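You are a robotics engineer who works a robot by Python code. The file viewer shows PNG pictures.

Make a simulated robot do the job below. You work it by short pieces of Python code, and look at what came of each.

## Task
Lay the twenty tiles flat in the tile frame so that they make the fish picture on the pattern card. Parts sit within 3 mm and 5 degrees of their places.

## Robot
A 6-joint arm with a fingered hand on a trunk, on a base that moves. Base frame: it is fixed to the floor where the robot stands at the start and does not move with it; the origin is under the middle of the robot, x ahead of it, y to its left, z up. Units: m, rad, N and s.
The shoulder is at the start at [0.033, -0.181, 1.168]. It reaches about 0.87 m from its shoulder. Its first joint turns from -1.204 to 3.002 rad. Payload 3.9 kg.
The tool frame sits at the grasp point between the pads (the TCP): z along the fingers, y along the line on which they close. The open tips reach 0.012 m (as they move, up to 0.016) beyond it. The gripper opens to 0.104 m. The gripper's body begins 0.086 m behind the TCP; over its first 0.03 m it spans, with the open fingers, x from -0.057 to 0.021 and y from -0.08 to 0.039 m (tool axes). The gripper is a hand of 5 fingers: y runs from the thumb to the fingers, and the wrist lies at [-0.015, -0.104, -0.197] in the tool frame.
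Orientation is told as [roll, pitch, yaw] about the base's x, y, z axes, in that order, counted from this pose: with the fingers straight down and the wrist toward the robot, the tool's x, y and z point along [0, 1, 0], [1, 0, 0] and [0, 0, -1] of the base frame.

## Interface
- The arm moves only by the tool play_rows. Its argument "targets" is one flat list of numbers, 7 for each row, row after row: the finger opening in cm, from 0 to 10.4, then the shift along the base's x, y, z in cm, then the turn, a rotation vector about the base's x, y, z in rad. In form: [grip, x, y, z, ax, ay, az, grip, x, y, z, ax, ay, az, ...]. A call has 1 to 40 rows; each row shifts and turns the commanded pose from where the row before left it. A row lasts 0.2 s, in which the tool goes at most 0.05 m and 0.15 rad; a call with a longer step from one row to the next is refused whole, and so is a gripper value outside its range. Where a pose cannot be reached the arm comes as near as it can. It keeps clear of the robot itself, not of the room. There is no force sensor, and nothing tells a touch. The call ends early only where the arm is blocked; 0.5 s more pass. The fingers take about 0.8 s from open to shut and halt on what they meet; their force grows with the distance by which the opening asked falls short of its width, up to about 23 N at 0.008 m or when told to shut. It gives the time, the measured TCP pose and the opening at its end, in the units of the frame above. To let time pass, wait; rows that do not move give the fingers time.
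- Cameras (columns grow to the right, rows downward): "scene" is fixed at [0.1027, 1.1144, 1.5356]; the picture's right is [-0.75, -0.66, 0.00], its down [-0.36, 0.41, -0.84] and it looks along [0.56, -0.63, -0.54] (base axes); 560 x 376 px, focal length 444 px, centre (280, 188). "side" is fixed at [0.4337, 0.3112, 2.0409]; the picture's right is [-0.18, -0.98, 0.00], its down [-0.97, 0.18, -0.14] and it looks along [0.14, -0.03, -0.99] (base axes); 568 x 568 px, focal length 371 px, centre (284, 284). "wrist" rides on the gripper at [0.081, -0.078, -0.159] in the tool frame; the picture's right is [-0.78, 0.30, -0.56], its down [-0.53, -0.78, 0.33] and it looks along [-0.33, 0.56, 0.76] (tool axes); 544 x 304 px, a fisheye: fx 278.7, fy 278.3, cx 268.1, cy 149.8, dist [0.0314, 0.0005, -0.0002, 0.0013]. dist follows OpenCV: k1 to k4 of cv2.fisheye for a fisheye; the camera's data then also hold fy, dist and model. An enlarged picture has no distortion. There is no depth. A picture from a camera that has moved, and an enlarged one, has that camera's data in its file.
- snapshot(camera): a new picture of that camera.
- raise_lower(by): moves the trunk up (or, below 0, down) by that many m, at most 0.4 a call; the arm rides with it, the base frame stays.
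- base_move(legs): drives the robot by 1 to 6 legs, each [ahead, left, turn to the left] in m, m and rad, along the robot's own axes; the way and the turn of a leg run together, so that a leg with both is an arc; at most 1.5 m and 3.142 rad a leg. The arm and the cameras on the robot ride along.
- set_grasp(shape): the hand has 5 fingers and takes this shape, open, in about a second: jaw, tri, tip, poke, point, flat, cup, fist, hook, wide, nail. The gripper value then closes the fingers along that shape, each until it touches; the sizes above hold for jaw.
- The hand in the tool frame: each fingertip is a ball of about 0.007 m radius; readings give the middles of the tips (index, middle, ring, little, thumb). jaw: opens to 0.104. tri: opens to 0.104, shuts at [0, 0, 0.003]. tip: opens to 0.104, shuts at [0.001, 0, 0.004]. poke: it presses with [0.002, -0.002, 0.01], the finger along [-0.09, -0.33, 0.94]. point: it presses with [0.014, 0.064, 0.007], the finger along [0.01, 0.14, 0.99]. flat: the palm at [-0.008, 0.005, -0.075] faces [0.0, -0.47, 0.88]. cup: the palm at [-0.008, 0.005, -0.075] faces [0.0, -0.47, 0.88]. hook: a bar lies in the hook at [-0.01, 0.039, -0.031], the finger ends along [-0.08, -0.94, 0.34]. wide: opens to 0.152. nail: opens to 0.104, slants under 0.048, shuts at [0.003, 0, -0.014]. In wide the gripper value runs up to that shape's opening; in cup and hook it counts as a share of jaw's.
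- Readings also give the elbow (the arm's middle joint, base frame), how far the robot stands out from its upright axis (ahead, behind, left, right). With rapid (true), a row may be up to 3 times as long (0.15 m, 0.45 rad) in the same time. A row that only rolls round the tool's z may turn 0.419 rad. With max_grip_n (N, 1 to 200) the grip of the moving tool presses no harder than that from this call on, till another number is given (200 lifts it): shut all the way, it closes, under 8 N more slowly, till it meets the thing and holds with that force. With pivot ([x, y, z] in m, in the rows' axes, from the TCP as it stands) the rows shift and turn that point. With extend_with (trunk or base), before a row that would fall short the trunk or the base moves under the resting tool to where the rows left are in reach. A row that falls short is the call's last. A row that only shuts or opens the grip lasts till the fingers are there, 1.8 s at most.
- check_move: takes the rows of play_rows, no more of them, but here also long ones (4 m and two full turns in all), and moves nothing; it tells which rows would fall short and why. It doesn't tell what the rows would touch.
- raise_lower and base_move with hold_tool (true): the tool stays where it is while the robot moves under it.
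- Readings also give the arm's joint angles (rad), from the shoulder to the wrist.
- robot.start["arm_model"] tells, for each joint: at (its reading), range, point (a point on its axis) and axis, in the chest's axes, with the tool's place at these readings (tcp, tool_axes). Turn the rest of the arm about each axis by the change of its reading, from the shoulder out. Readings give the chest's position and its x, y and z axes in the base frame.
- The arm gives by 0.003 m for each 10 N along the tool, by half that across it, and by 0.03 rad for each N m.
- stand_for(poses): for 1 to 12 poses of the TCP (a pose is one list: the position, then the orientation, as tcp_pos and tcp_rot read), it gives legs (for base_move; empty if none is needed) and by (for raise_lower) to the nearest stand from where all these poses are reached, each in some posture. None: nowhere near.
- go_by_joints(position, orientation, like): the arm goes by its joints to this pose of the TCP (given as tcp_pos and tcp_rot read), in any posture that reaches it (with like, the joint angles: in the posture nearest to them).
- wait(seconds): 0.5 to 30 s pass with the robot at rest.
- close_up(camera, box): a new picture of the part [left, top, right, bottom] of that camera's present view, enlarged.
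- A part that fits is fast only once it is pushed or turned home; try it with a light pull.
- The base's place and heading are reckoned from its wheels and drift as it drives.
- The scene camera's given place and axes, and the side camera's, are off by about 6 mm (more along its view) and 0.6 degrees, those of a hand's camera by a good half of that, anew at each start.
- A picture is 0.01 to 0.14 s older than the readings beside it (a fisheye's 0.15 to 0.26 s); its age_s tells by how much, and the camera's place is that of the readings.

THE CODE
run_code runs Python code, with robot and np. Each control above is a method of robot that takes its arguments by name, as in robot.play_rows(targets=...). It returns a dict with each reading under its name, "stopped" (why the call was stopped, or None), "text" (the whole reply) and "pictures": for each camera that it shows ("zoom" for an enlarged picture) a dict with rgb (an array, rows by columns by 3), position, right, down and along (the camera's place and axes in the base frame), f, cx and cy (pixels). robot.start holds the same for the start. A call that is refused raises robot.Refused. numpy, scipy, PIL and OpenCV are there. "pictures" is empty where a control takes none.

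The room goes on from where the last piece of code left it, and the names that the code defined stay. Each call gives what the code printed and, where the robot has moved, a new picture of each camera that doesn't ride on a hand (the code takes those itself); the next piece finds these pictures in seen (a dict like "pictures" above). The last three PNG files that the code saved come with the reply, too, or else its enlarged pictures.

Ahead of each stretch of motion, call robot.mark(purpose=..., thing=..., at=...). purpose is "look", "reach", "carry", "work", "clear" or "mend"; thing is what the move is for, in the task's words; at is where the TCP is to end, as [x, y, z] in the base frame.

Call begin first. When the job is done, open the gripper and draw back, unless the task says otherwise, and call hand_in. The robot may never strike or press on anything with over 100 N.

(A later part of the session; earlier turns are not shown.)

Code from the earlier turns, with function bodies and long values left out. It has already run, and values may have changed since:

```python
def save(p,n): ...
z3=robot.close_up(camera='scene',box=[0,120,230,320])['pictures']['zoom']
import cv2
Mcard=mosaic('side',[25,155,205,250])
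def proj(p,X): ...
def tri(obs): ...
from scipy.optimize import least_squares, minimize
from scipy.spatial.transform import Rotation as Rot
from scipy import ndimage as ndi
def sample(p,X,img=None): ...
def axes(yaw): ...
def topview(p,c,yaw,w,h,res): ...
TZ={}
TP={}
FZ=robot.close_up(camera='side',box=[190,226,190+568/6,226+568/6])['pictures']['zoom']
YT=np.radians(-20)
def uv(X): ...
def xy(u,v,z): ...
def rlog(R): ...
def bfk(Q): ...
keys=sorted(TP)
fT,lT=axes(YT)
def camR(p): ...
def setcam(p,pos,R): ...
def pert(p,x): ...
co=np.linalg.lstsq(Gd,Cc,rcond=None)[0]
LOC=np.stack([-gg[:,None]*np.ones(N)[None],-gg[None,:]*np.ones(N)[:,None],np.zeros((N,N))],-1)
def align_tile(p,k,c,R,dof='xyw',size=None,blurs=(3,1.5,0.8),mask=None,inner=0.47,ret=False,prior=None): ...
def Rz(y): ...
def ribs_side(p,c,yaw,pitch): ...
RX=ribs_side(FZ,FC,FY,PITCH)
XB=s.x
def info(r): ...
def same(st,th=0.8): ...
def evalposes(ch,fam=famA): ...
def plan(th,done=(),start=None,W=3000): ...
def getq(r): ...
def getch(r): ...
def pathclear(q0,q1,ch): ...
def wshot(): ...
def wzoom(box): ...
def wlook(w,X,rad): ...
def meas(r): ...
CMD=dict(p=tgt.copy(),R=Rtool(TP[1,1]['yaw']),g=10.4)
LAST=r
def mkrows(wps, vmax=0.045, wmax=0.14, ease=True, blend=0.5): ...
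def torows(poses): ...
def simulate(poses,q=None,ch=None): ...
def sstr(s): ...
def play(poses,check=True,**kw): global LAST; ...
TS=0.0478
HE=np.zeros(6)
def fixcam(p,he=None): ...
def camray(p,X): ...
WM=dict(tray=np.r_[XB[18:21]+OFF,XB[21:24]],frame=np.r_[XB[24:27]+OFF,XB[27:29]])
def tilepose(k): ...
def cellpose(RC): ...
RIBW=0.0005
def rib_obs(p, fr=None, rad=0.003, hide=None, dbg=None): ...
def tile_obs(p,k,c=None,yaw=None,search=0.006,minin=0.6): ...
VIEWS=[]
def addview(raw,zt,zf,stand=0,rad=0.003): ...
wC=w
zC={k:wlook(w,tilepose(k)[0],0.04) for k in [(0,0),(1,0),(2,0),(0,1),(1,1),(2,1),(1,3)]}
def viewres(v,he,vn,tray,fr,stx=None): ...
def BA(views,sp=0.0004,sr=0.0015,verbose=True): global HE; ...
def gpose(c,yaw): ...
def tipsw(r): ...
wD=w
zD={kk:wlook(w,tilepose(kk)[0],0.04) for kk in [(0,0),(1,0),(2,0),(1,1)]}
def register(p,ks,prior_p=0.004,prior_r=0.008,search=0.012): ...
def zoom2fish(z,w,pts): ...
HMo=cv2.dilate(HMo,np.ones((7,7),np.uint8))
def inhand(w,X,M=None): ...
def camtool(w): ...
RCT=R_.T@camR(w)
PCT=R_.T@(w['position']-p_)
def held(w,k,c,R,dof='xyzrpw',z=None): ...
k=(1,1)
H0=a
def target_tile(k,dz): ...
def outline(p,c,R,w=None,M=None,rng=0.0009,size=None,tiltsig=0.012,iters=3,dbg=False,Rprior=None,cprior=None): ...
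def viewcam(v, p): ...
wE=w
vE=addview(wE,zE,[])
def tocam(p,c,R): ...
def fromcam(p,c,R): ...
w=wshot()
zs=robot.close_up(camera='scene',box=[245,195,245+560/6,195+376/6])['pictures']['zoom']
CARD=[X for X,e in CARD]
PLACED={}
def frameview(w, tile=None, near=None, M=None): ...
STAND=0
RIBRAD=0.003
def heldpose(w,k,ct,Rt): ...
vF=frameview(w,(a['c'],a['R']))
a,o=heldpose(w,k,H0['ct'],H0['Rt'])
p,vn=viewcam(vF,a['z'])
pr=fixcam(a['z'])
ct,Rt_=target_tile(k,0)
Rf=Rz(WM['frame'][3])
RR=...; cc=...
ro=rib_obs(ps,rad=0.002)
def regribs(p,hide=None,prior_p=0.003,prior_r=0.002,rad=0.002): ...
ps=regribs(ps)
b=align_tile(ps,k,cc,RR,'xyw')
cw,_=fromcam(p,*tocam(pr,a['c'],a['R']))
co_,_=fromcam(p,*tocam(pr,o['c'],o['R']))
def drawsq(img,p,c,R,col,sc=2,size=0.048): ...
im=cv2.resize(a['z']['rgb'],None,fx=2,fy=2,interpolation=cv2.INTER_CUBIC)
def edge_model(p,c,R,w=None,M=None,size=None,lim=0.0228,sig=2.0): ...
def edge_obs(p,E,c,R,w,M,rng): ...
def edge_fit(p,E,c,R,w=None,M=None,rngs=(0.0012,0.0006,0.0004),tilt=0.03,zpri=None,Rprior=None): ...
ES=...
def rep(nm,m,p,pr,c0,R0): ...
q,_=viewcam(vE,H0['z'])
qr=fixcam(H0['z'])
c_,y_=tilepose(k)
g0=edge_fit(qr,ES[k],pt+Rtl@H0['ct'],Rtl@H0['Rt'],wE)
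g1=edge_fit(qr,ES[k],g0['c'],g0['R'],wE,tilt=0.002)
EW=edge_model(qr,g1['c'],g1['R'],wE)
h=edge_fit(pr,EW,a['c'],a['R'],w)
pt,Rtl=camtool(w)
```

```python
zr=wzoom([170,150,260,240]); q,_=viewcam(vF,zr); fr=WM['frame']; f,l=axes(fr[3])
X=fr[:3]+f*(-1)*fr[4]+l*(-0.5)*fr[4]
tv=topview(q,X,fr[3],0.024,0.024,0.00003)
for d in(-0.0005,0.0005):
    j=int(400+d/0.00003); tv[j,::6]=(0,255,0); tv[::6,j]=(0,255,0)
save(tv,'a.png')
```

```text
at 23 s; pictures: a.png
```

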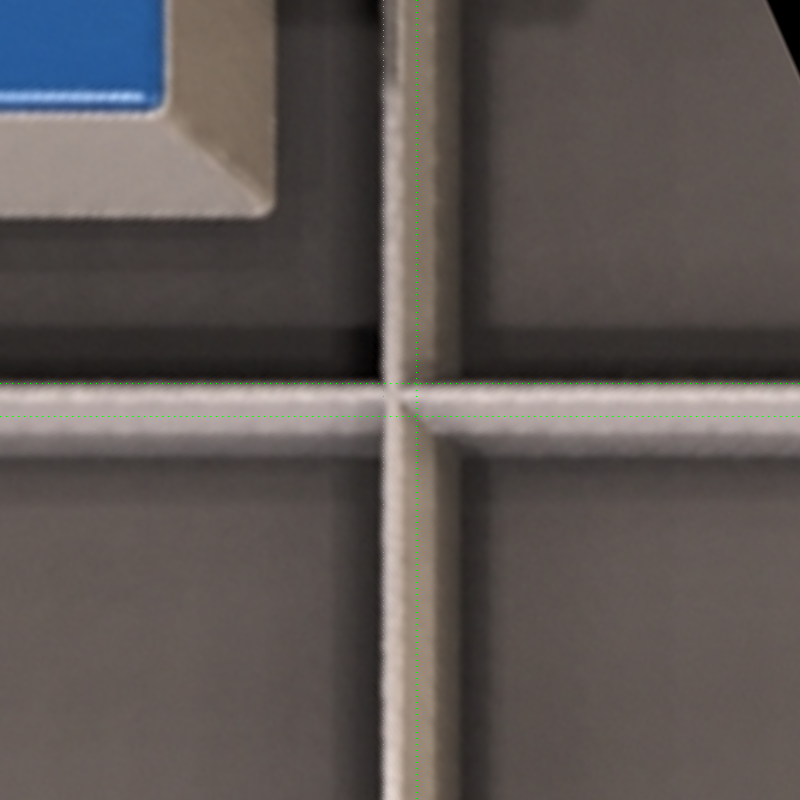

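```python
RIBW=0.00046;TOPZ=0.0046
for kk in keys: ES[kk]['P']=ES[kk]['P']*1.0015
def state(k,show=True,guess=None,tilt=0.03):
    global INH
    w=wshot(); pt,Rtl=camtool(w); c0,R0=(pt+Rtl@INH[0],Rtl@INH[1]) if guess is None else guess
    z=wlook(w,c0,0.037); pr=fixcam(z)
    a=align_tile(pr,k,c0,R0,'xyw',mask=~inhand(w,c0+(LOC*TS)@R0.T),blurs=(4,2))
    h=edge_fit(pr,ES[k],a['c'],a['R'],w,tilt=tilt,Rprior=R0)
    INH=(Rtl.T@(h['c']-pt),Rtl.T@h['R'])
    v=frameview(w,(h['c'],h['R'])); p,vn=viewcam(v,z)
    ct,Rt_=target_tile(k,0); Rf=Rz(WM['frame'][3])
    cc,RR=fromcam(p,*tocam(pr,h['c'],h['R']))
    print('tile-cell mm',np.round(Rf.T@(cc-ct)*1000,2),'deg',np.round(np.degrees(Rf.T@rlog(RR@Rt_.T)),2),'n',h['n'],'med %.3f'%h['med'],'ribs',len(v['ribs']),'vn',np.round(vn*1000,1),'inhand',np.round(INH[0]*1000,1))
    return dict(w=w,z=z,c=cc,R=RR,ct=ct,Rt=Rt_,v=v,p=p,h=h)
def corrected(s,dz,rot=1.0):
    dR=Rot.from_rotvec(rot*rlog(s['Rt']@s['R'].T)).as_matrix()
    Rn=dR@CMD['R']; tc=CMD['p']+CMD['R']@INH[0]+(s['ct']+[0,0,dz]-s['c'])
    return tc-Rn@INH[0],Rn
pt,Rtl=camtool(w); INH=(Rtl.T@(h['c']-pt),Rtl.T@h['R'])
s=state(k)
p1,R1=corrected(s,0.007); p2,R2=corrected(s,0.002)
r=play([(p1,R1,0),(p1*.3+p2*.7,R2,0),(p2,R2,0)]); print(r['fingertips'])
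s=state(k)
save(cv2.resize(wzoom([170,110,340,290])['rgb'],None,fx=2,fy=2,interpolation=cv2.INTER_CUBIC),'a.png')
```

```text
tile-cell mm [ 0.96 -0.79 12.4 ] deg [-0.38 -0.64 -0.07] n 816 med 0.034 ribs 28 vn [-0.1 -0.1  0.1  0.5 -0.  -0.2] inhand [-0.  -0.7  2. ]
t 23.8 err mm [ 1.2 -1.1  0.4] mrad [ 0. -3. -1.] grip 0.0439 stopped None
[[0.0076, 0.0278, 0.004], [-0.0089, 0.0269, 0.0044], [-0.0247, -0.0049, -0.0641], [-0.0371, -0.0057, -0.0688], [0.0022, -0.0325, 0.0032]]
tile-cell mm [-1.05 -0.98  3.64] deg [-0.7  -0.21 -1.44] n 818 med 0.034 ribs 29 vn [ 0.2  0.3  0.7  0.4 -0.3  0.1] inhand [ 0.4 -0.8  1.3]
at 24 s; pictures: scene, side, a.png
```

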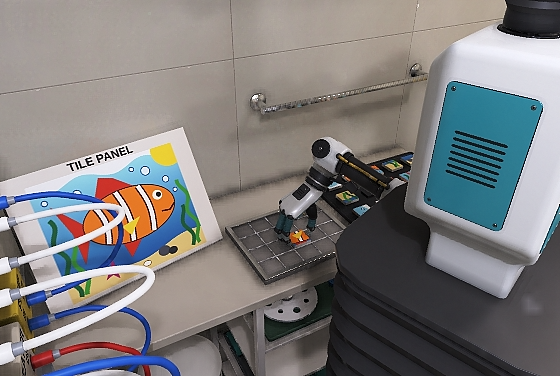

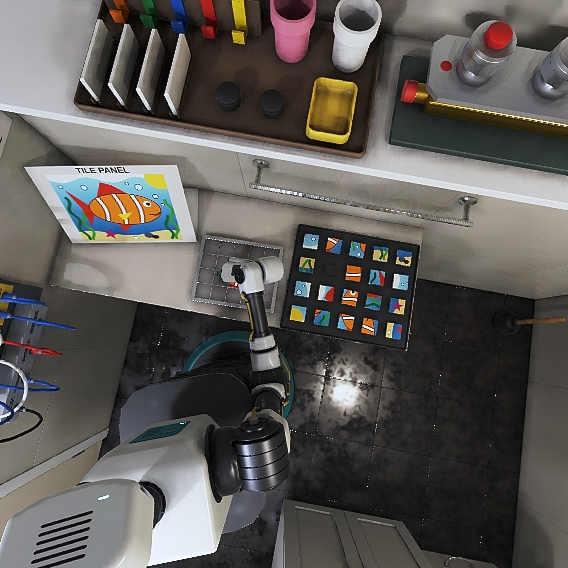

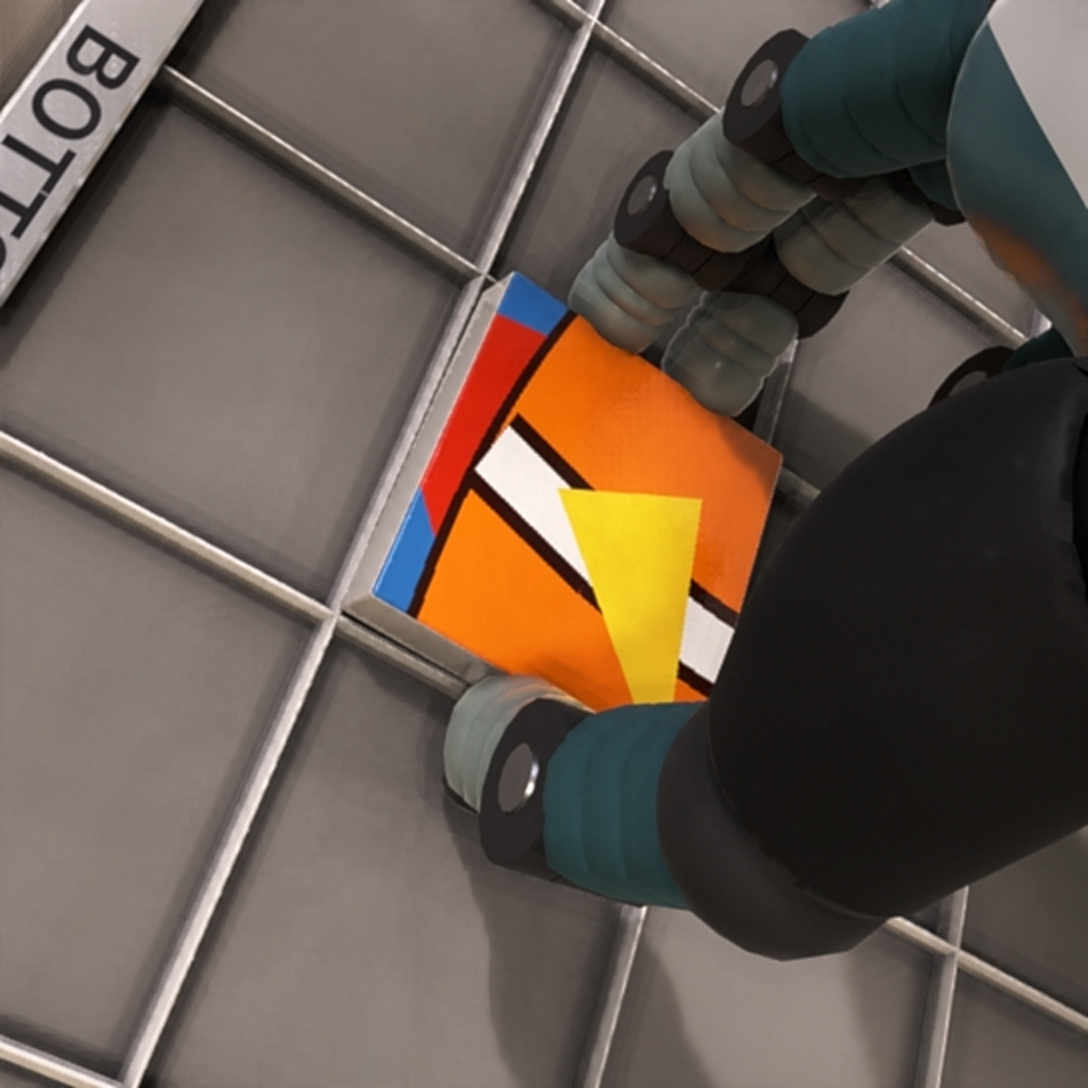

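```python
p2,R2=corrected(s,0.0028)
r=play([(p2,R2,0)]); print(r['fingertips'])
s=state(k)
save(cv2.resize(wzoom([170,110,340,290])['rgb'],None,fx=2,fy=2,interpolation=cv2.INTER_CUBIC),'a.png')
```

```text
t 24.3 err mm [-0.1 -0.4  1.1] mrad [-2. -4. -0.] grip 0.0444 stopped None
[[0.008, 0.027, 0.0039], [-0.0089, 0.0269, 0.0044], [-0.0247, -0.0049, -0.0641], [-0.0371, -0.0057, -0.0688], [0.0011, -0.0322, 0.0034]]
tile-cell mm [-0.64 -0.52  2.37] deg [0.29 0.8  0.18] n 807 med 0.035 ribs 29 vn [ -1.2   2.3  -0.2  -0.2   1.3 -14.3] inhand [-0.2 -1.1  1.3]
at 24 s; pictures: scene, side, a.png
```

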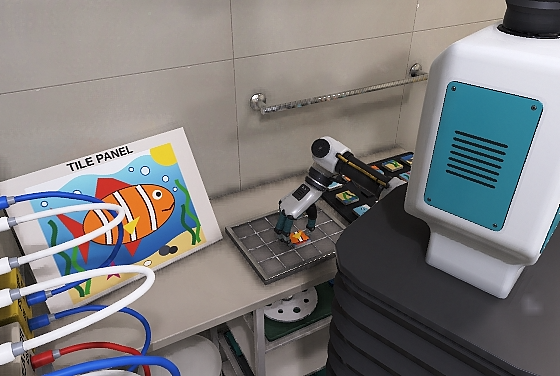

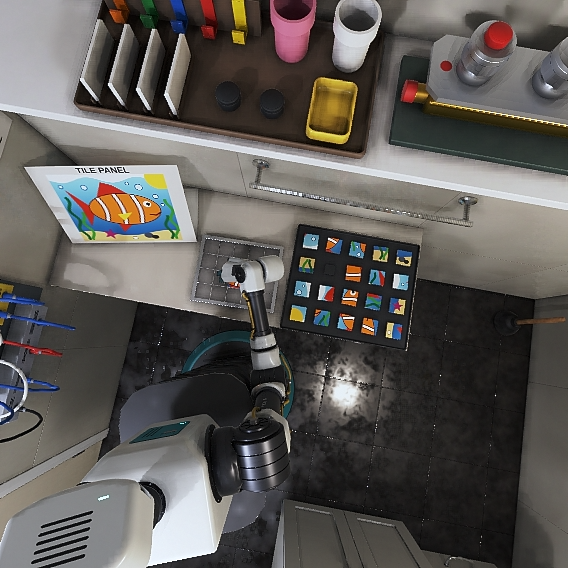

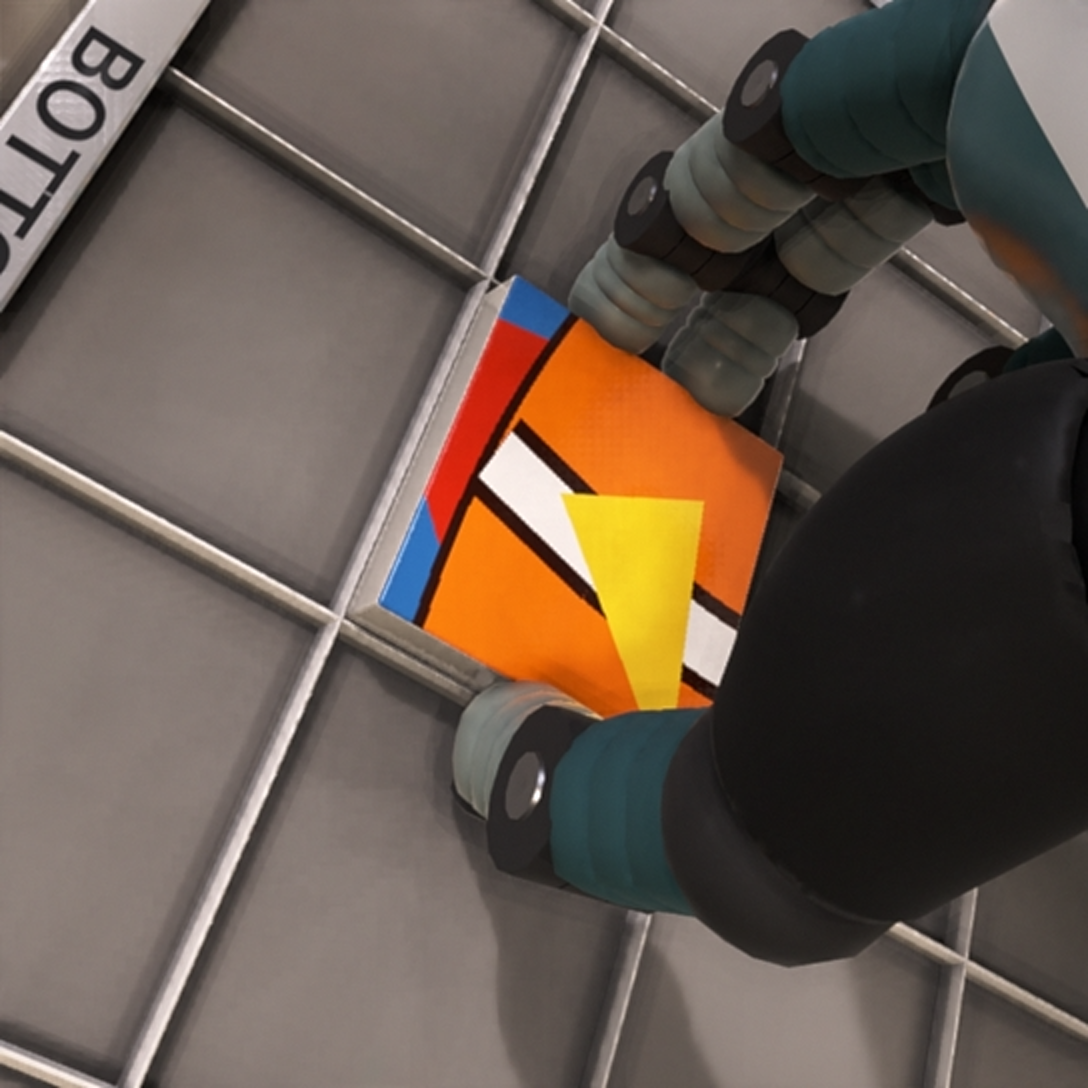

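```python
s=state(k); print(s['w']['age_s'])
FZ2=robot.close_up(camera='side',box=[190,226,190+568/6,226+568/6])['pictures']['zoom']
d=np.abs(FZ2['rgb'].astype(float)/np.median(FZ2['rgb'][100:200,100:200])-FZ['rgb']/np.median(FZ['rgb'][100:200,100:200]))
save(np.hstack([FZ2['rgb'],(d*200).clip(0,255)]),'a.png')
RX2=ribs_side(FZ2,np.array([0.6696,0.4255,0.82]),np.radians(-19.33),0.0511)
print({ij:np.round((RX2[ij]-RX[ij])[:2]*1000,1) for ij in RX})
```

```text
tile-cell mm [-0.61 -0.46  2.26] deg [0.3  0.8  0.18] n 808 med 0.035 ribs 29 vn [ -1.2   2.3  -0.2  -0.2   1.3 -14.3] inhand [-0.3 -1.   1.4]
0.173
{(1, 1): array([0.1, 0.1]), (1, 2): array([0.1, 0.1]), (1, 3): array([-0. , -0.2]), (1, 4): array([1.5, 1.8]), (2, 1): array([0.1, 0.1]), (2, 2): array([-1.1,  3. ]), (2, 3): array([-3.3, -1.6]), (2, 4): array([-1.3,  3.4]), (3, 1): array([0.1, 0.1]), (3, 2): array([-0.1,  0.2]), (3, 3): array([ 0.8, -0.2]), (3, 4): array([3.4, 1.7])}
at 24 s; pictures: a.png
```

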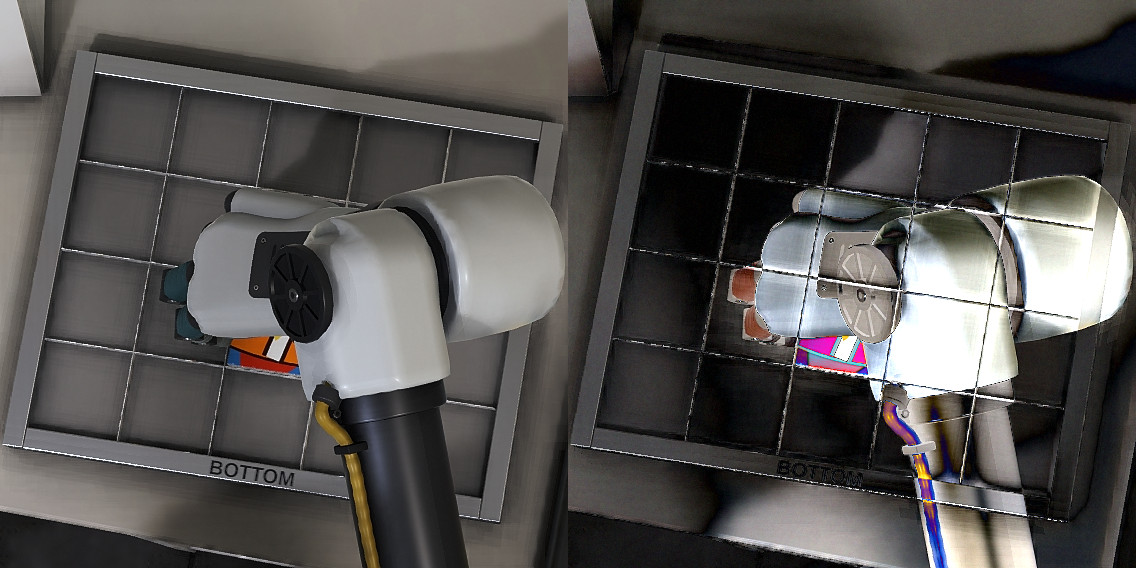

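```python
robot.mark(purpose='clear',thing='tile with the yellow fin',at=[float(v) for v in CMD['p']+[0,0,0.025]])
r=play([(CMD['p'],CMD['R'],5.6),(CMD['p']+[0,0,0.001],CMD['R'],5.6)]); print(r['fingertips'])
s=state(k)
save(cv2.resize(wzoom([170,110,340,290])['rgb'],None,fx=2,fy=2,interpolation=cv2.INTER_CUBIC),'a.png')
zs=robot.close_up(camera='scene',box=[245,195,245+560/6,195+376/6])['pictures']['zoom']; save(cv2.resize(zs['rgb'],None,fx=2,fy=2,interpolation=cv2.INTER_CUBIC),'c.png')
```

```text
t 26.3 err mm [ 0.3 -0.5  0.1] mrad [-2. -4. -0.] grip 0.0558 stopped None
[[0.0083, 0.0329, 0.0037], [-0.0091, 0.0333, 0.0039], [-0.0247, -0.0049, -0.0641], [-0.0371, -0.0057, -0.0688], [0.0013, -0.0403, 0.0012]]
tile-cell mm [-0.5   1.    1.65] deg [-0.18  3.6  -0.05] n 823 med 0.033 ribs 29 vn [-1.   0.6  0.1  1.   0.5  0.4] inhand [-0.1  0.8  2.4]
at 26 s; pictures: scene, side, a.png, c.png
```

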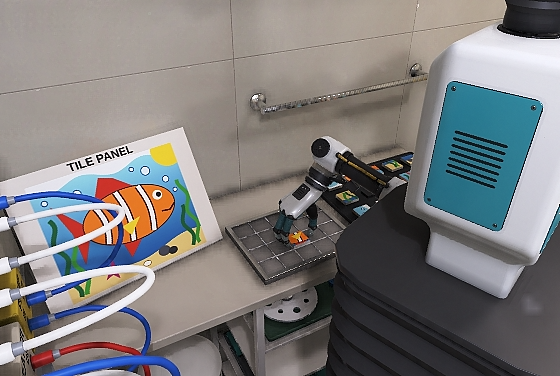

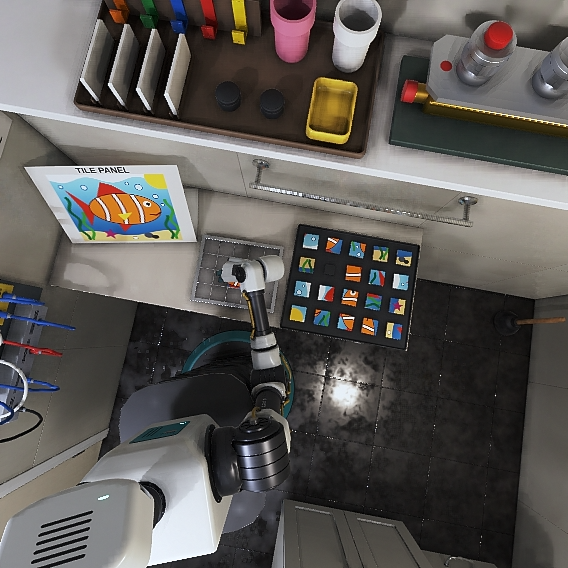

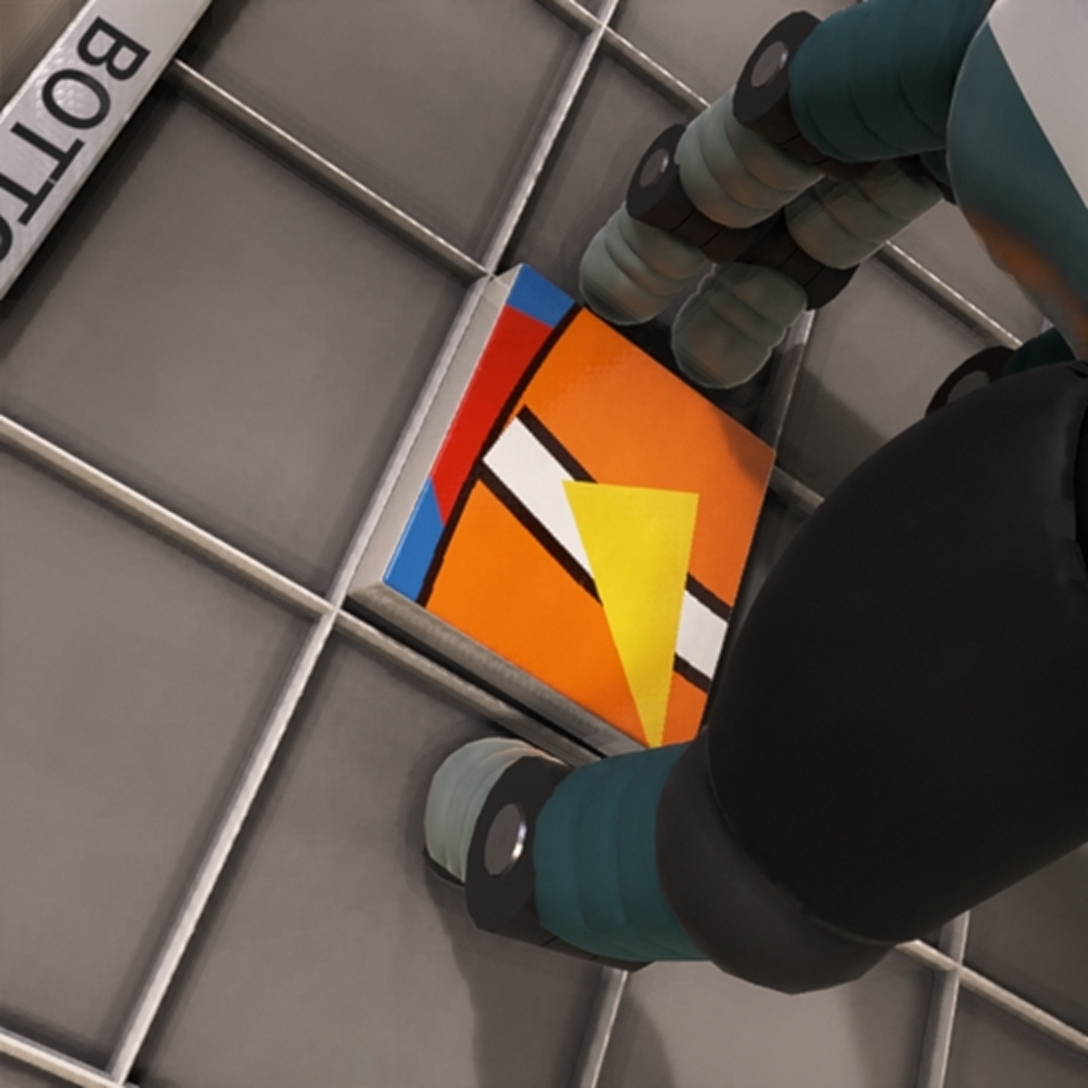

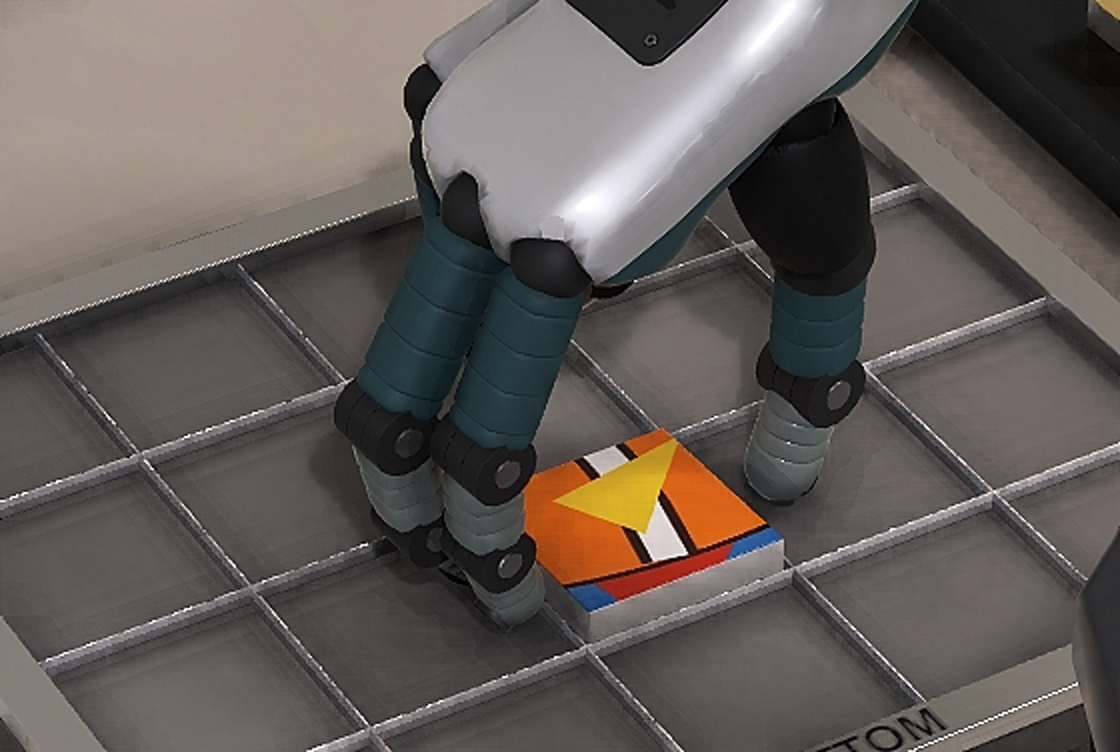

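```python
LOG=[]
def truetool(s):
    # tool pose from the registered picture
    Rc=camR(s['p'])@Rot.from_rotvec(-HE[3:]).as_matrix(); pos=s['p']['position']-Rc@HE[:3]
    R=Rc@RCT.T; return pos-R@PCT,R
def logit(s,tag=''):
    p,R=truetool(s); Rf=Rz(WM['frame'][3]); e=Rf.T@(p-CMD['p'])*1000; er=Rf.T@rlog(R@CMD['R'].T)*1000
    LOG.append((tag,e,er)); print('   true-cmd',np.round(e,2),np.round(er,1))
logit(s)
robot.mark(purpose='mend',thing='tile with the yellow fin',at=[float(v) for v in CMD['p']+f*0.001])
r=play([(CMD['p'],CMD['R'],0)],max_grip_n=3); print(r['fingertips'])
s=state(k); logit(s)
pn=CMD['p']+f*0.0012+[0,0,0.0008]
r=play([(pn,CMD['R'],0),(pn,CMD['R'],0)]); print(r['fingertips'])
s=state(k); logit(s)
save(cv2.resize(wzoom([170,110,340,290])['rgb'],None,fx=2,fy=2,interpolation=cv2.INTER_CUBIC),'a.png')
```

```text
true-cmd [ 0.61 -2.73 -0.44] [ 0.4 -5.9  0.2]
t 28.0 err mm [-0.2 -0.4  0.7] mrad [-2. -3. -0.] grip 0.0434 stopped None
[[0.0086, 0.0279, 0.0038], [-0.0088, 0.0281, 0.0036], [-0.0254, -0.0061, -0.0573], [-0.0357, -0.0086, -0.0629], [-0.0003, -0.0316, 0.0027]]
tile-cell mm [ 0.09 -0.35 -0.04] deg [-0.23 -0.24 -0.02] n 829 med 0.035 ribs 28 vn [ 0.5 -1.   1.3 -0.  -0.6  0.3] inhand [-0.3 -0.2  5.1]
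   true-cmd [ 0.97 -3.23  0.56] [-1.8 -6.6  0.7]
t 28.6 err mm [-0.9  0.1 -0.2] mrad [-2. -4.  1.] grip 0.0436 stopped None
[[0.0086, 0.0279, 0.0038], [-0.0088, 0.0281, 0.0036], [-0.0254, -0.0053, -0.0595], [-0.036, -0.0072, -0.0667], [-0.0003, -0.0316, 0.0027]]
tile-cell mm [ 0.24 -0.16  0.22] deg [-0.76 -0.2   0.11] n 825 med 0.035 ribs 28 vn [-0.9 -0.7  0.1  0.1 -0.2  0.7] inhand [-0.2 -0.7  4.4]
   true-cmd [ 0.02 -2.48 -0.64] [ 0.5 -4.1  0.8]
at 29 s; pictures: scene, side, a.png
```

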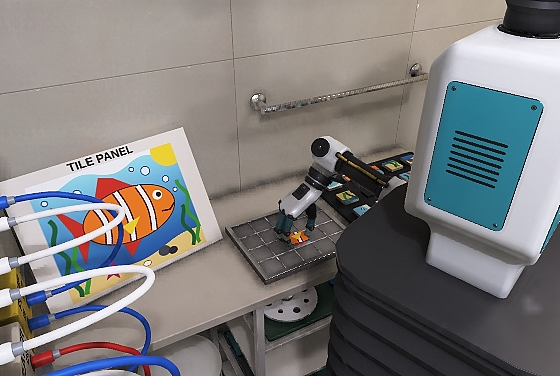

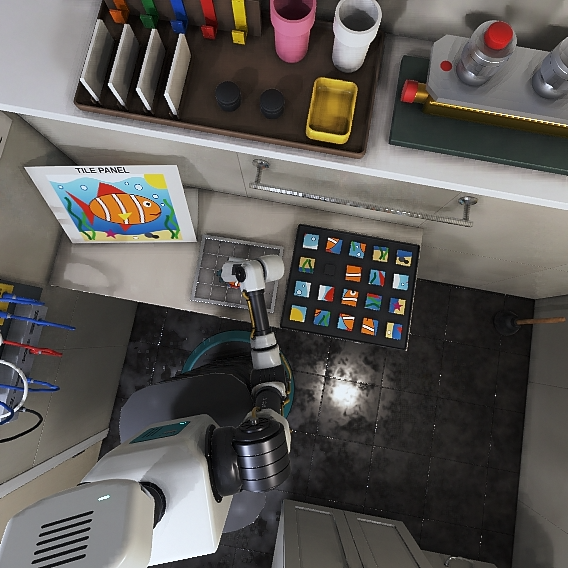

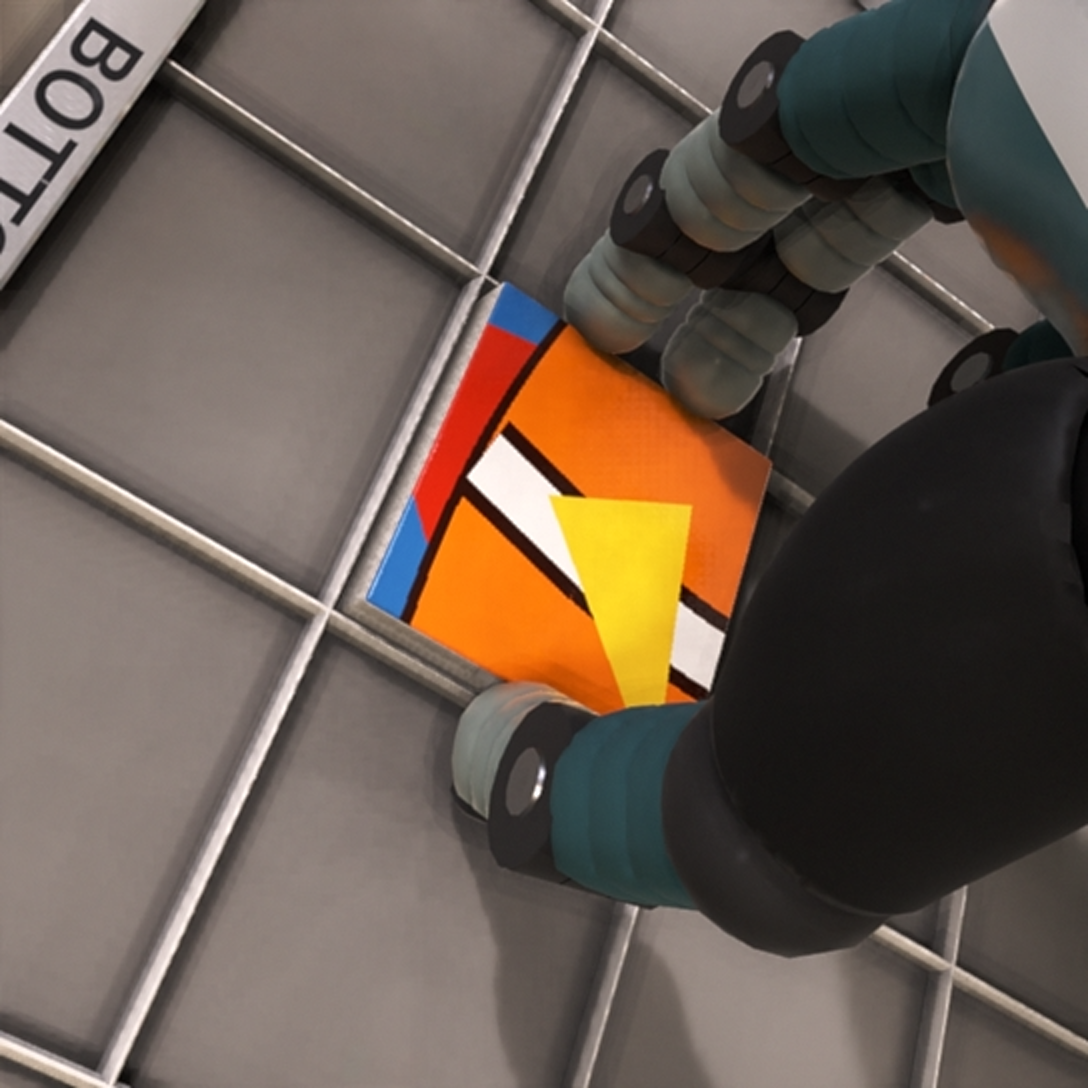

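```python
# the card joins the clearance model
cA,cB,cC=CARD; cn=np.cross(cA-cB,cC-cB); cn/=np.linalg.norm(cn); cu=(cC-cB)/np.linalg.norm(cC-cB); cv_=np.cross(cn,cu); cv_*=np.sign(cv_[2]); ch_=(cA-cB)@cv_
def clearance(Q,ch):
    pp,RR,P,A=bfk(Q)
    W=lambda X: ch[0]+X@ch[1].T
    wr_=P[:,4]; a6=A[:,4]; fe=wr_-0.062*a6
    cam=pp+RR@np.array([0.083,-0.081,-0.165]); fl=wr_+0.06*A[:,5]; pal=pp+RR@np.array([-0.015,-0.01,-0.09]); fi=pp+RR@np.array([0,0.045,-0.03])
    pts=[(wr_,0.05),(fe,0.05),(fe-0.1*A[:,3],0.05),(cam,0.03),(fl,0.045),(pal,0.045),(fi,0.025)]
    d=np.full(len(Q),1.)
    for X,r_ in pts:
        X=W(X); u=X@fT; v=X@lT
        dv=np.maximum(0,np.maximum(v-0.61,-0.01-v))
        d=np.minimum(d,np.sqrt((u-0.69)**2+(X[:,2]-1.074)**2+dv**2)-r_-0.008)
        d=np.minimum(d,0.757-u-r_)
        Y=X-cB; a_=Y@cu; b_=Y@cv_
        d=np.minimum(d,np.sqrt((Y@cn)**2+np.minimum(a_,0)**2+np.maximum(b_-ch_,0)**2)-r_-0.004)
    J=np.concatenate([np.cross(A,pp[:,None]-P),0.3*A],2)
    return d,np.linalg.svd(J,compute_uv=False)[:,-1]
GT=np.array([-0.0003,-0.0010,0.0034])   # tile's top middle in the tool frame at the grasp
LEV=Rot.from_rotvec([-0.018,0,0]).as_matrix()
def toolyaw(R): return np.arctan2(R[1,1],R[0,1])
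def unwrapyaw(R): 
    y=toolyaw(R)-YT; return (y+np.pi)%(2*np.pi)-np.pi
def travel(p1,R1,g0,g1,lift=0.022,via=None,first=0.008,last=0.012,slow=0.012):
    # up, over, down; the turn goes the way that passes straight ahead
    p0,R0=CMD['p'],CMD['R']; y0,y1=unwrapyaw(R0),unwrapyaw(R1); zt=max(p0[2],p1[2])+lift
    Ra=Rz(-y0)@R0; Rb=Rz(-y1)@R1; dR=rlog(Rb@Ra.T)
    pts=[p0[:2]]+([] if via is None else [xy(*v,0)[:2] for v in via])+[p1[:2]]; pts=np.array(pts); L=np.r_[0,np.cumsum(np.linalg.norm(np.diff(pts,axis=0),axis=1))]
    wps=[(p0+[0,0,first],R0,g0,slow)]; n=12
    for t in np.linspace(0,1,n+1)[1:]:
        q=np.array([np.interp(t*L[-1],L,pts[:,j]) for j in range(2)])
        wps.append((np.r_[q,zt if t<1 else p1[2]+last],Rz(y0+t*(y1-y0))@Rot.from_rotvec(t*dR).as_matrix()@Ra,g0+(g1-g0)*min(1,2*t)))
    wps.insert(1,(np.r_[p0[:2]+0.15*(wps[1][0][:2]-p0[:2]),max(p0[2]+first+0.002,zt-0.004)],R0,g0,0.03))
    wps.insert(-1,(np.r_[p1[:2]+0.2*(wps[-2][0][:2]-p1[:2]),zt-0.003],R1,g1))
    wps[-1]=wps[-1][:3]+(0.025,)
    wps.append((p1,R1,g1,slow))
    return mkrows(wps,blend=0.3)
def pickpose(k,y):
    c,ty=tilepose(k); return gpose(c,ty+np.radians(y))
def placepose(k,y1,y2,dz):
    c,cy=cellpose(TP[k]['cell']); return gpose(c+[0,0,TOPZ+dz],cy+np.radians(y2))
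def dry(seq,q=None,ch=None,via={}):
    global CMD
    keep=dict(CMD); q=getq(LAST) if q is None else q
    for k,y1,y2 in seq:
        for nm,(p,R) in (('pick',pickpose(k,y1)),('place',placepose(k,y1,y2,0.006))):
            ps=travel(p,R,6,6,via=via.get((k,nm))); s=simulate(ps,q,ch); q=s['Q'][-1]
            print(k,nm,y1 if nm=='pick' else y2,len(ps),sstr(s),np.round(q,2)); CMD.update(p=p,R=R)
    CMD.update(keep)
SEQ1=[((3,0),90,-90),((0,0),-90,90),((2,1),90,0),((0,3),0,0),((1,2),0,90),((3,1),90,90),((3,3),90,0),((2,0),-90,0),((0,2),-90,90),((2,2),90,0)]
dry(SEQ1)
```

```text
(3, 0) pick 90 9 err 0.000 lim 0.410 clear 0.136 sv 0.073 dq 0.195 [-0.42  0.87  1.9   1.41 -1.04 -1.17]
(3, 0) place -90 27 err 0.000 lim 0.276 clear 0.041 sv 0.068 dq 0.177 [ 0.51 -0.11  0.88 -0.7  -1.68  2.  ]
(0, 0) pick -90 7 err 0.000 lim 0.281 clear 0.012 sv 0.054 dq 0.136 [ 0.68  0.13  0.58 -0.54 -1.46  1.93]
(0, 0) place 90 27 err 0.000 lim 0.413 clear 0.012 sv 0.056 dq 0.155 [ 0.52  0.01  1.12  0.64 -1.42 -1.27]
(2, 1) pick 90 12 err 0.000 lim 0.413 clear 0.042 sv 0.076 dq 0.142 [-0.09  0.88  1.45  1.57 -1.3  -1.5 ]
(2, 1) place 0 16 err 0.000 lim 0.195 clear 0.124 sv 0.076 dq 0.203 [ 0.19 -0.2   1.4  -0.47 -0.98  0.45]
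(0, 3) pick 0 15 err 0.000 lim 0.196 clear 0.056 sv 0.052 dq 0.189 [ 0.21  0.79  0.93  0.93 -0.68 -0.21]
(0, 3) place 0 14 err 0.000 lim 0.238 clear 0.056 sv 0.053 dq 0.251 [-0.34 -0.16  1.97 -0.35 -0.99  0.33]
(1, 2) pick 0 11 err 0.000 lim 0.237 clear 0.137 sv 0.079 dq 0.194 [-0.27  0.81  1.52  0.5  -0.65  0.5 ]
(1, 2) place 90 16 err 0.000 lim 0.453 clear 0.106 sv 0.080 dq 0.175 [ 0.29  0.09  1.46  0.72 -1.52 -1.2 ]
(3, 1) pick 90 11 err 0.000 lim 0.439 clear 0.108 sv 0.049 dq 0.214 [-0.53  1.12  1.75  1.79 -0.9  -1.46]
(3, 1) place 90 9 err 0.000 lim 0.521 clear 0.157 sv 0.048 dq 0.223 [ 0.03  0.38  1.72  0.99 -1.47 -1.16]
(3, 3) pick 90 12 err 0.000 lim 0.498 clear 0.159 sv 0.037 dq 0.236 [-0.49  1.22  1.2   2.18 -1.13 -1.97]
(3, 3) place 0 15 err 0.355 lim 0.000 clear 0.054 sv 0.002 dq 0.989 [-1.15  2.57  2.14  2.86  1.36  0.4 ]
(2, 0) pick -90 16 err 0.414 lim 0.000 clear 0.055 sv 0.073 dq 0.072 [-1.15  2.57  2.04  2.86  0.84  0.81]
(2, 0) place 0 16 err 0.411 lim 0.000 clear -0.008 sv 0.095 dq 0.065 [-1.15  2.57  1.82  2.86  0.94  0.18]
(0, 2) pick -90 16 err 0.625 lim 0.000 clear -0.033 sv 0.115 dq 0.050 [-1.15  2.57  1.59  2.86  0.97 -0.08]
(0, 2) place 90 27 err 0.623 lim 0.000 clear -0.032 sv 0.055 dq 0.195 [-1.15  2.57  1.68  1.39  0.61 -0.01]
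(2, 2) pick 90 11 err 0.280 lim 0.000 clear 0.033 sv 0.048 dq 0.181 [-1.15  1.85  1.33  0.39  0.84  0.38]
(2, 2) place 0 15 err 0.315 lim 0.000 clear 0.017 sv 0.040 dq 0.548 [-1.15  2.57  1.98  2.86  1.14  0.28]
at 29 s; pictures: none, as the robot has not moved
```

```python
def travel(p1,R1,g0,g1,lift=0.022,via=None,first=0.008,last=0.012,slow=0.012,sch=(0,1),bow=0.0):
    p0,R0=CMD['p'],CMD['R']; y0,y1=unwrapyaw(R0),unwrapyaw(R1); zt=max(p0[2],p1[2])+lift
    Ra=Rz(-y0)@R0; Rb=Rz(-y1)@R1; dR=rlog(Rb@Ra.T)
    pts=[p0[:2]]+([] if via is None else [xy(*v,0)[:2] for v in via])+[p1[:2]]; pts=np.array(pts); L=np.r_[0,np.cumsum(np.linalg.norm(np.diff(pts,axis=0),axis=1))]
    wps=[(p0+[0,0,first],R0,g0,slow)]; n=14
    for t in np.linspace(0,1,n+1)[1:]:
        q=np.array([np.interp(t*L[-1],L,pts[:,j]) for j in range(2)])+fT[:2]*bow*np.sin(np.pi*t)
        s=np.clip((t-sch[0])/(sch[1]-sch[0]),0,1)
        wps.append((np.r_[q,zt if t<1 else p1[2]+last],Rz(y0+s*(y1-y0))@Rot.from_rotvec(s*dR).as_matrix()@Ra,g0+(g1-g0)*min(1,2*t)))
    wps.insert(1,(np.r_[p0[:2]+0.2*(wps[1][0][:2]-p0[:2]),max(p0[2]+first+0.002,zt-0.005)],R0,g0,0.03))
    wps.insert(-1,(np.r_[p1[:2]+0.25*(wps[-2][0][:2]-p1[:2]),zt-0.003],R1,g1))
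    wps[-1]=wps[-1][:3]+(0.025,)
    wps.append((p1,R1,g1,slow))
    return mkrows(wps,blend=0.3)
def best_travel(p1,R1,g0,g1,q=None,ch=None,real=True,**kw):
    cand=[]
    for bow in (0,0.04,-0.04,0.08):
        for sch in ((0,1),(0.25,1),(0,0.75),(0.5,1),(0,0.5),(0.7,1),(0,0.3)):
            ps=travel(p1,R1,g0,g1,sch=sch,bow=bow,**kw)
            if len(ps)>39: continue
            s=simulate(ps,q,ch)
            if s['err']>3e-4: continue
            m=min(s['lim']/0.1,s['sv']/0.035,s['clear']/0.011,0.3/max(s['dq'],1e-3),1.0)
            cand.append((m-0.004*len(ps)-0.1*abs(bow),ps,s,sch,bow))
            if m>=1 and bow==0 and sch==(0,1): break
        if cand and max(c[0] for c in cand)>1-0.004*min(len(c[1]) for c in cand)-0.02: break
    cand.sort(key=lambda c:-c[0])
    for c in cand[:6]:
        if not real: return c[1],c[2],c[3:]
        t=robot.check_move(targets=torows(c[1]))['text']
        if t.startswith('every row is in reach'): return c[1],c[2],c[3:]
        print(t[:300])
    raise Exception('no path')
def dry(seq,q=None,ch=None):
    keep=dict(CMD); q=getq(LAST) if q is None else q
    try:
      for k,y1,y2 in seq:
        for nm,(p,R) in (('pick',pickpose(k,y1)),('place',placepose(k,y1,y2,0.006))):
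            ps,s,o=best_travel(p,R,6,6,q,ch,real=False); q=s['Q'][-1]
            print(k,nm,y1 if nm=='pick' else y2,len(ps),sstr(s),np.round(q,2),o); CMD.update(p=p,R=R)
    finally: CMD.update(keep)
try: dry(SEQ1)
except Exception as e: print(e)
def release(k,g=5.6,show=True):
    robot.mark(purpose='clear',thing=NAME[k],at=[float(v) for v in CMD['p']+[0,0,0.02]])
    r=play([(CMD['p'],CMD['R'],g)],check=False); print(np.array(r['fingertips'])[[0,1,4]].tolist())
    s=state(k); logit(s,'rel')
    save(cv2.resize(wzoom([170,110,340,290])['rgb'],None,fx=1.5,fy=1.5,interpolation=cv2.INTER_CUBIC),'a.png')
    return s
NAME={(0,0):'tile with one large bubble',(0,1):'tile with the rear belly',(0,2):'tile with the nose and two bubbles',(0,3):'tile with the right weed roots',(0,4):'tile with the stones',(1,0):'tile with the left weed roots',(1,1):'tile with the yellow fin',(1,2):'tile with the middle stripe',(1,3):'tile with the upper tail',(1,4):'tile with the tail tip',(2,0):'tile with two bubbles',(2,1):'tile with the back fin',(2,2):'tile with the eye',(2,3):'tile with the lower tail',(2,4):'tile with the starfish',(3,0):'tile with the sun',(3,1):'tile with the mouth',(3,2):'tile with the rear back',(3,3):'tile with the chin',(3,4):'tile with the shell'}
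s=release((1,1))
```

```text
(3, 0) pick 90 9 err 0.000 lim 0.411 clear 0.136 sv 0.073 dq 0.194 [-0.42  0.87  1.9   1.41 -1.04 -1.17] ((0, 1), 0)
(3, 0) place -90 27 err 0.000 lim 0.276 clear 0.041 sv 0.068 dq 0.177 [ 0.51 -0.11  0.88 -0.7  -1.68  2.  ] ((0, 1), 0)
(0, 0) pick -90 7 err 0.000 lim 0.282 clear 0.012 sv 0.054 dq 0.135 [ 0.68  0.13  0.58 -0.54 -1.46  1.93] ((0, 1), 0)
(0, 0) place 90 27 err 0.000 lim 0.413 clear 0.012 sv 0.056 dq 0.155 [ 0.52  0.01  1.12  0.64 -1.42 -1.27] ((0, 1), 0)
(2, 1) pick 90 12 err 0.000 lim 0.413 clear 0.042 sv 0.076 dq 0.142 [-0.09  0.88  1.45  1.57 -1.3  -1.5 ] ((0, 1), 0)
(2, 1) place 0 16 err 0.000 lim 0.195 clear 0.124 sv 0.076 dq 0.203 [ 0.19 -0.2   1.4  -0.47 -0.98  0.45] ((0, 1), 0)
(0, 3) pick 0 15 err 0.000 lim 0.196 clear 0.056 sv 0.052 dq 0.189 [ 0.21  0.79  0.93  0.93 -0.68 -0.21] ((0, 1), 0)
(0, 3) place 0 14 err 0.000 lim 0.238 clear 0.056 sv 0.053 dq 0.251 [-0.34 -0.16  1.97 -0.35 -0.99  0.33] ((0, 1), 0)
(1, 2) pick 0 11 err 0.000 lim 0.237 clear 0.137 sv 0.079 dq 0.193 [-0.27  0.81  1.52  0.5  -0.65  0.5 ] ((0, 1), 0)
(1, 2) place 90 16 err 0.000 lim 0.453 clear 0.106 sv 0.080 dq 0.175 [ 0.29  0.09  1.46  0.72 -1.52 -1.2 ] ((0, 1), 0)
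(3, 1) pick 90 11 err 0.000 lim 0.439 clear 0.108 sv 0.049 dq 0.214 [-0.53  1.12  1.75  1.79 -0.9  -1.46] ((0, 1), 0)
(3, 1) place 90 9 err 0.000 lim 0.521 clear 0.157 sv 0.048 dq 0.222 [ 0.03  0.38  1.72  0.99 -1.47 -1.16] ((0, 1), 0)
(3, 3) pick 90 12 err 0.000 lim 0.498 clear 0.159 sv 0.037 dq 0.235 [-0.49  1.22  1.2   2.18 -1.13 -1.97] ((0, 1), 0)
(3, 3) place 0 20 err 0.000 lim 0.158 clear 0.192 sv 0.037 dq 0.243 [-0.15 -0.24  1.79 -0.44 -1.01  0.34] ((0.5, 1), 0)
(2, 0) pick -90 16 err 0.000 lim 0.153 clear 0.115 sv 0.116 dq 0.150 [ 0.09  0.05  1.48 -0.58 -1.78  1.85] ((0, 1), 0)
(2, 0) place 0 16 err 0.000 lim 0.188 clear 0.113 sv 0.121 dq 0.140 [ 0.14 -0.09  1.49 -0.34 -1.01  0.41] ((0, 1), 0)
(0, 2) pick -90 16 err 0.000 lim 0.308 clear 0.007 sv 0.034 dq 0.212 [ 0.69  0.38  0.45 -0.38 -1.3   1.85] ((0, 1), 0)
(0, 2) place 90 27 err 0.000 lim 0.454 clear 0.007 sv 0.038 dq 0.196 [ 0.2   0.36  1.51  0.98 -1.49 -1.23] ((0, 1), 0)
(2, 2) pick 90 11 err 0.000 lim 0.493 clear 0.108 sv 0.061 dq 0.126 [-0.1   0.99  1.23  1.74 -1.28 -1.66] ((0, 1), 0)
(2, 2) place 0 15 err 0.000 lim 0.242 clear 0.148 sv 0.062 dq 0.288 [-0.   -0.16  1.66 -0.39 -1.03  0.38] ((0, 1), 0)
t 30.0 err mm [ 0.9 -0.9 -0.2] mrad [-3. -6.  1.] grip 0.0587 stopped None
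[[0.0088, 0.0347, 0.0039], [-0.008, 0.0352, 0.0048], [0.0003, -0.0388, 0.0028]]
tile-cell mm [0.71 0.39 0.08] deg [-0.31 -0.22  0.38] n 830 med 0.033 ribs 28 vn [-0.7 -0.7  0.2  0.2 -0.1  0.5] inhand [ 0.3 -0.6  4.7]
   true-cmd [ 0.91 -2.11 -0.52] [ 0.6 -5.2  0.3]
at 30 s; pictures: scene, side, a.png
```

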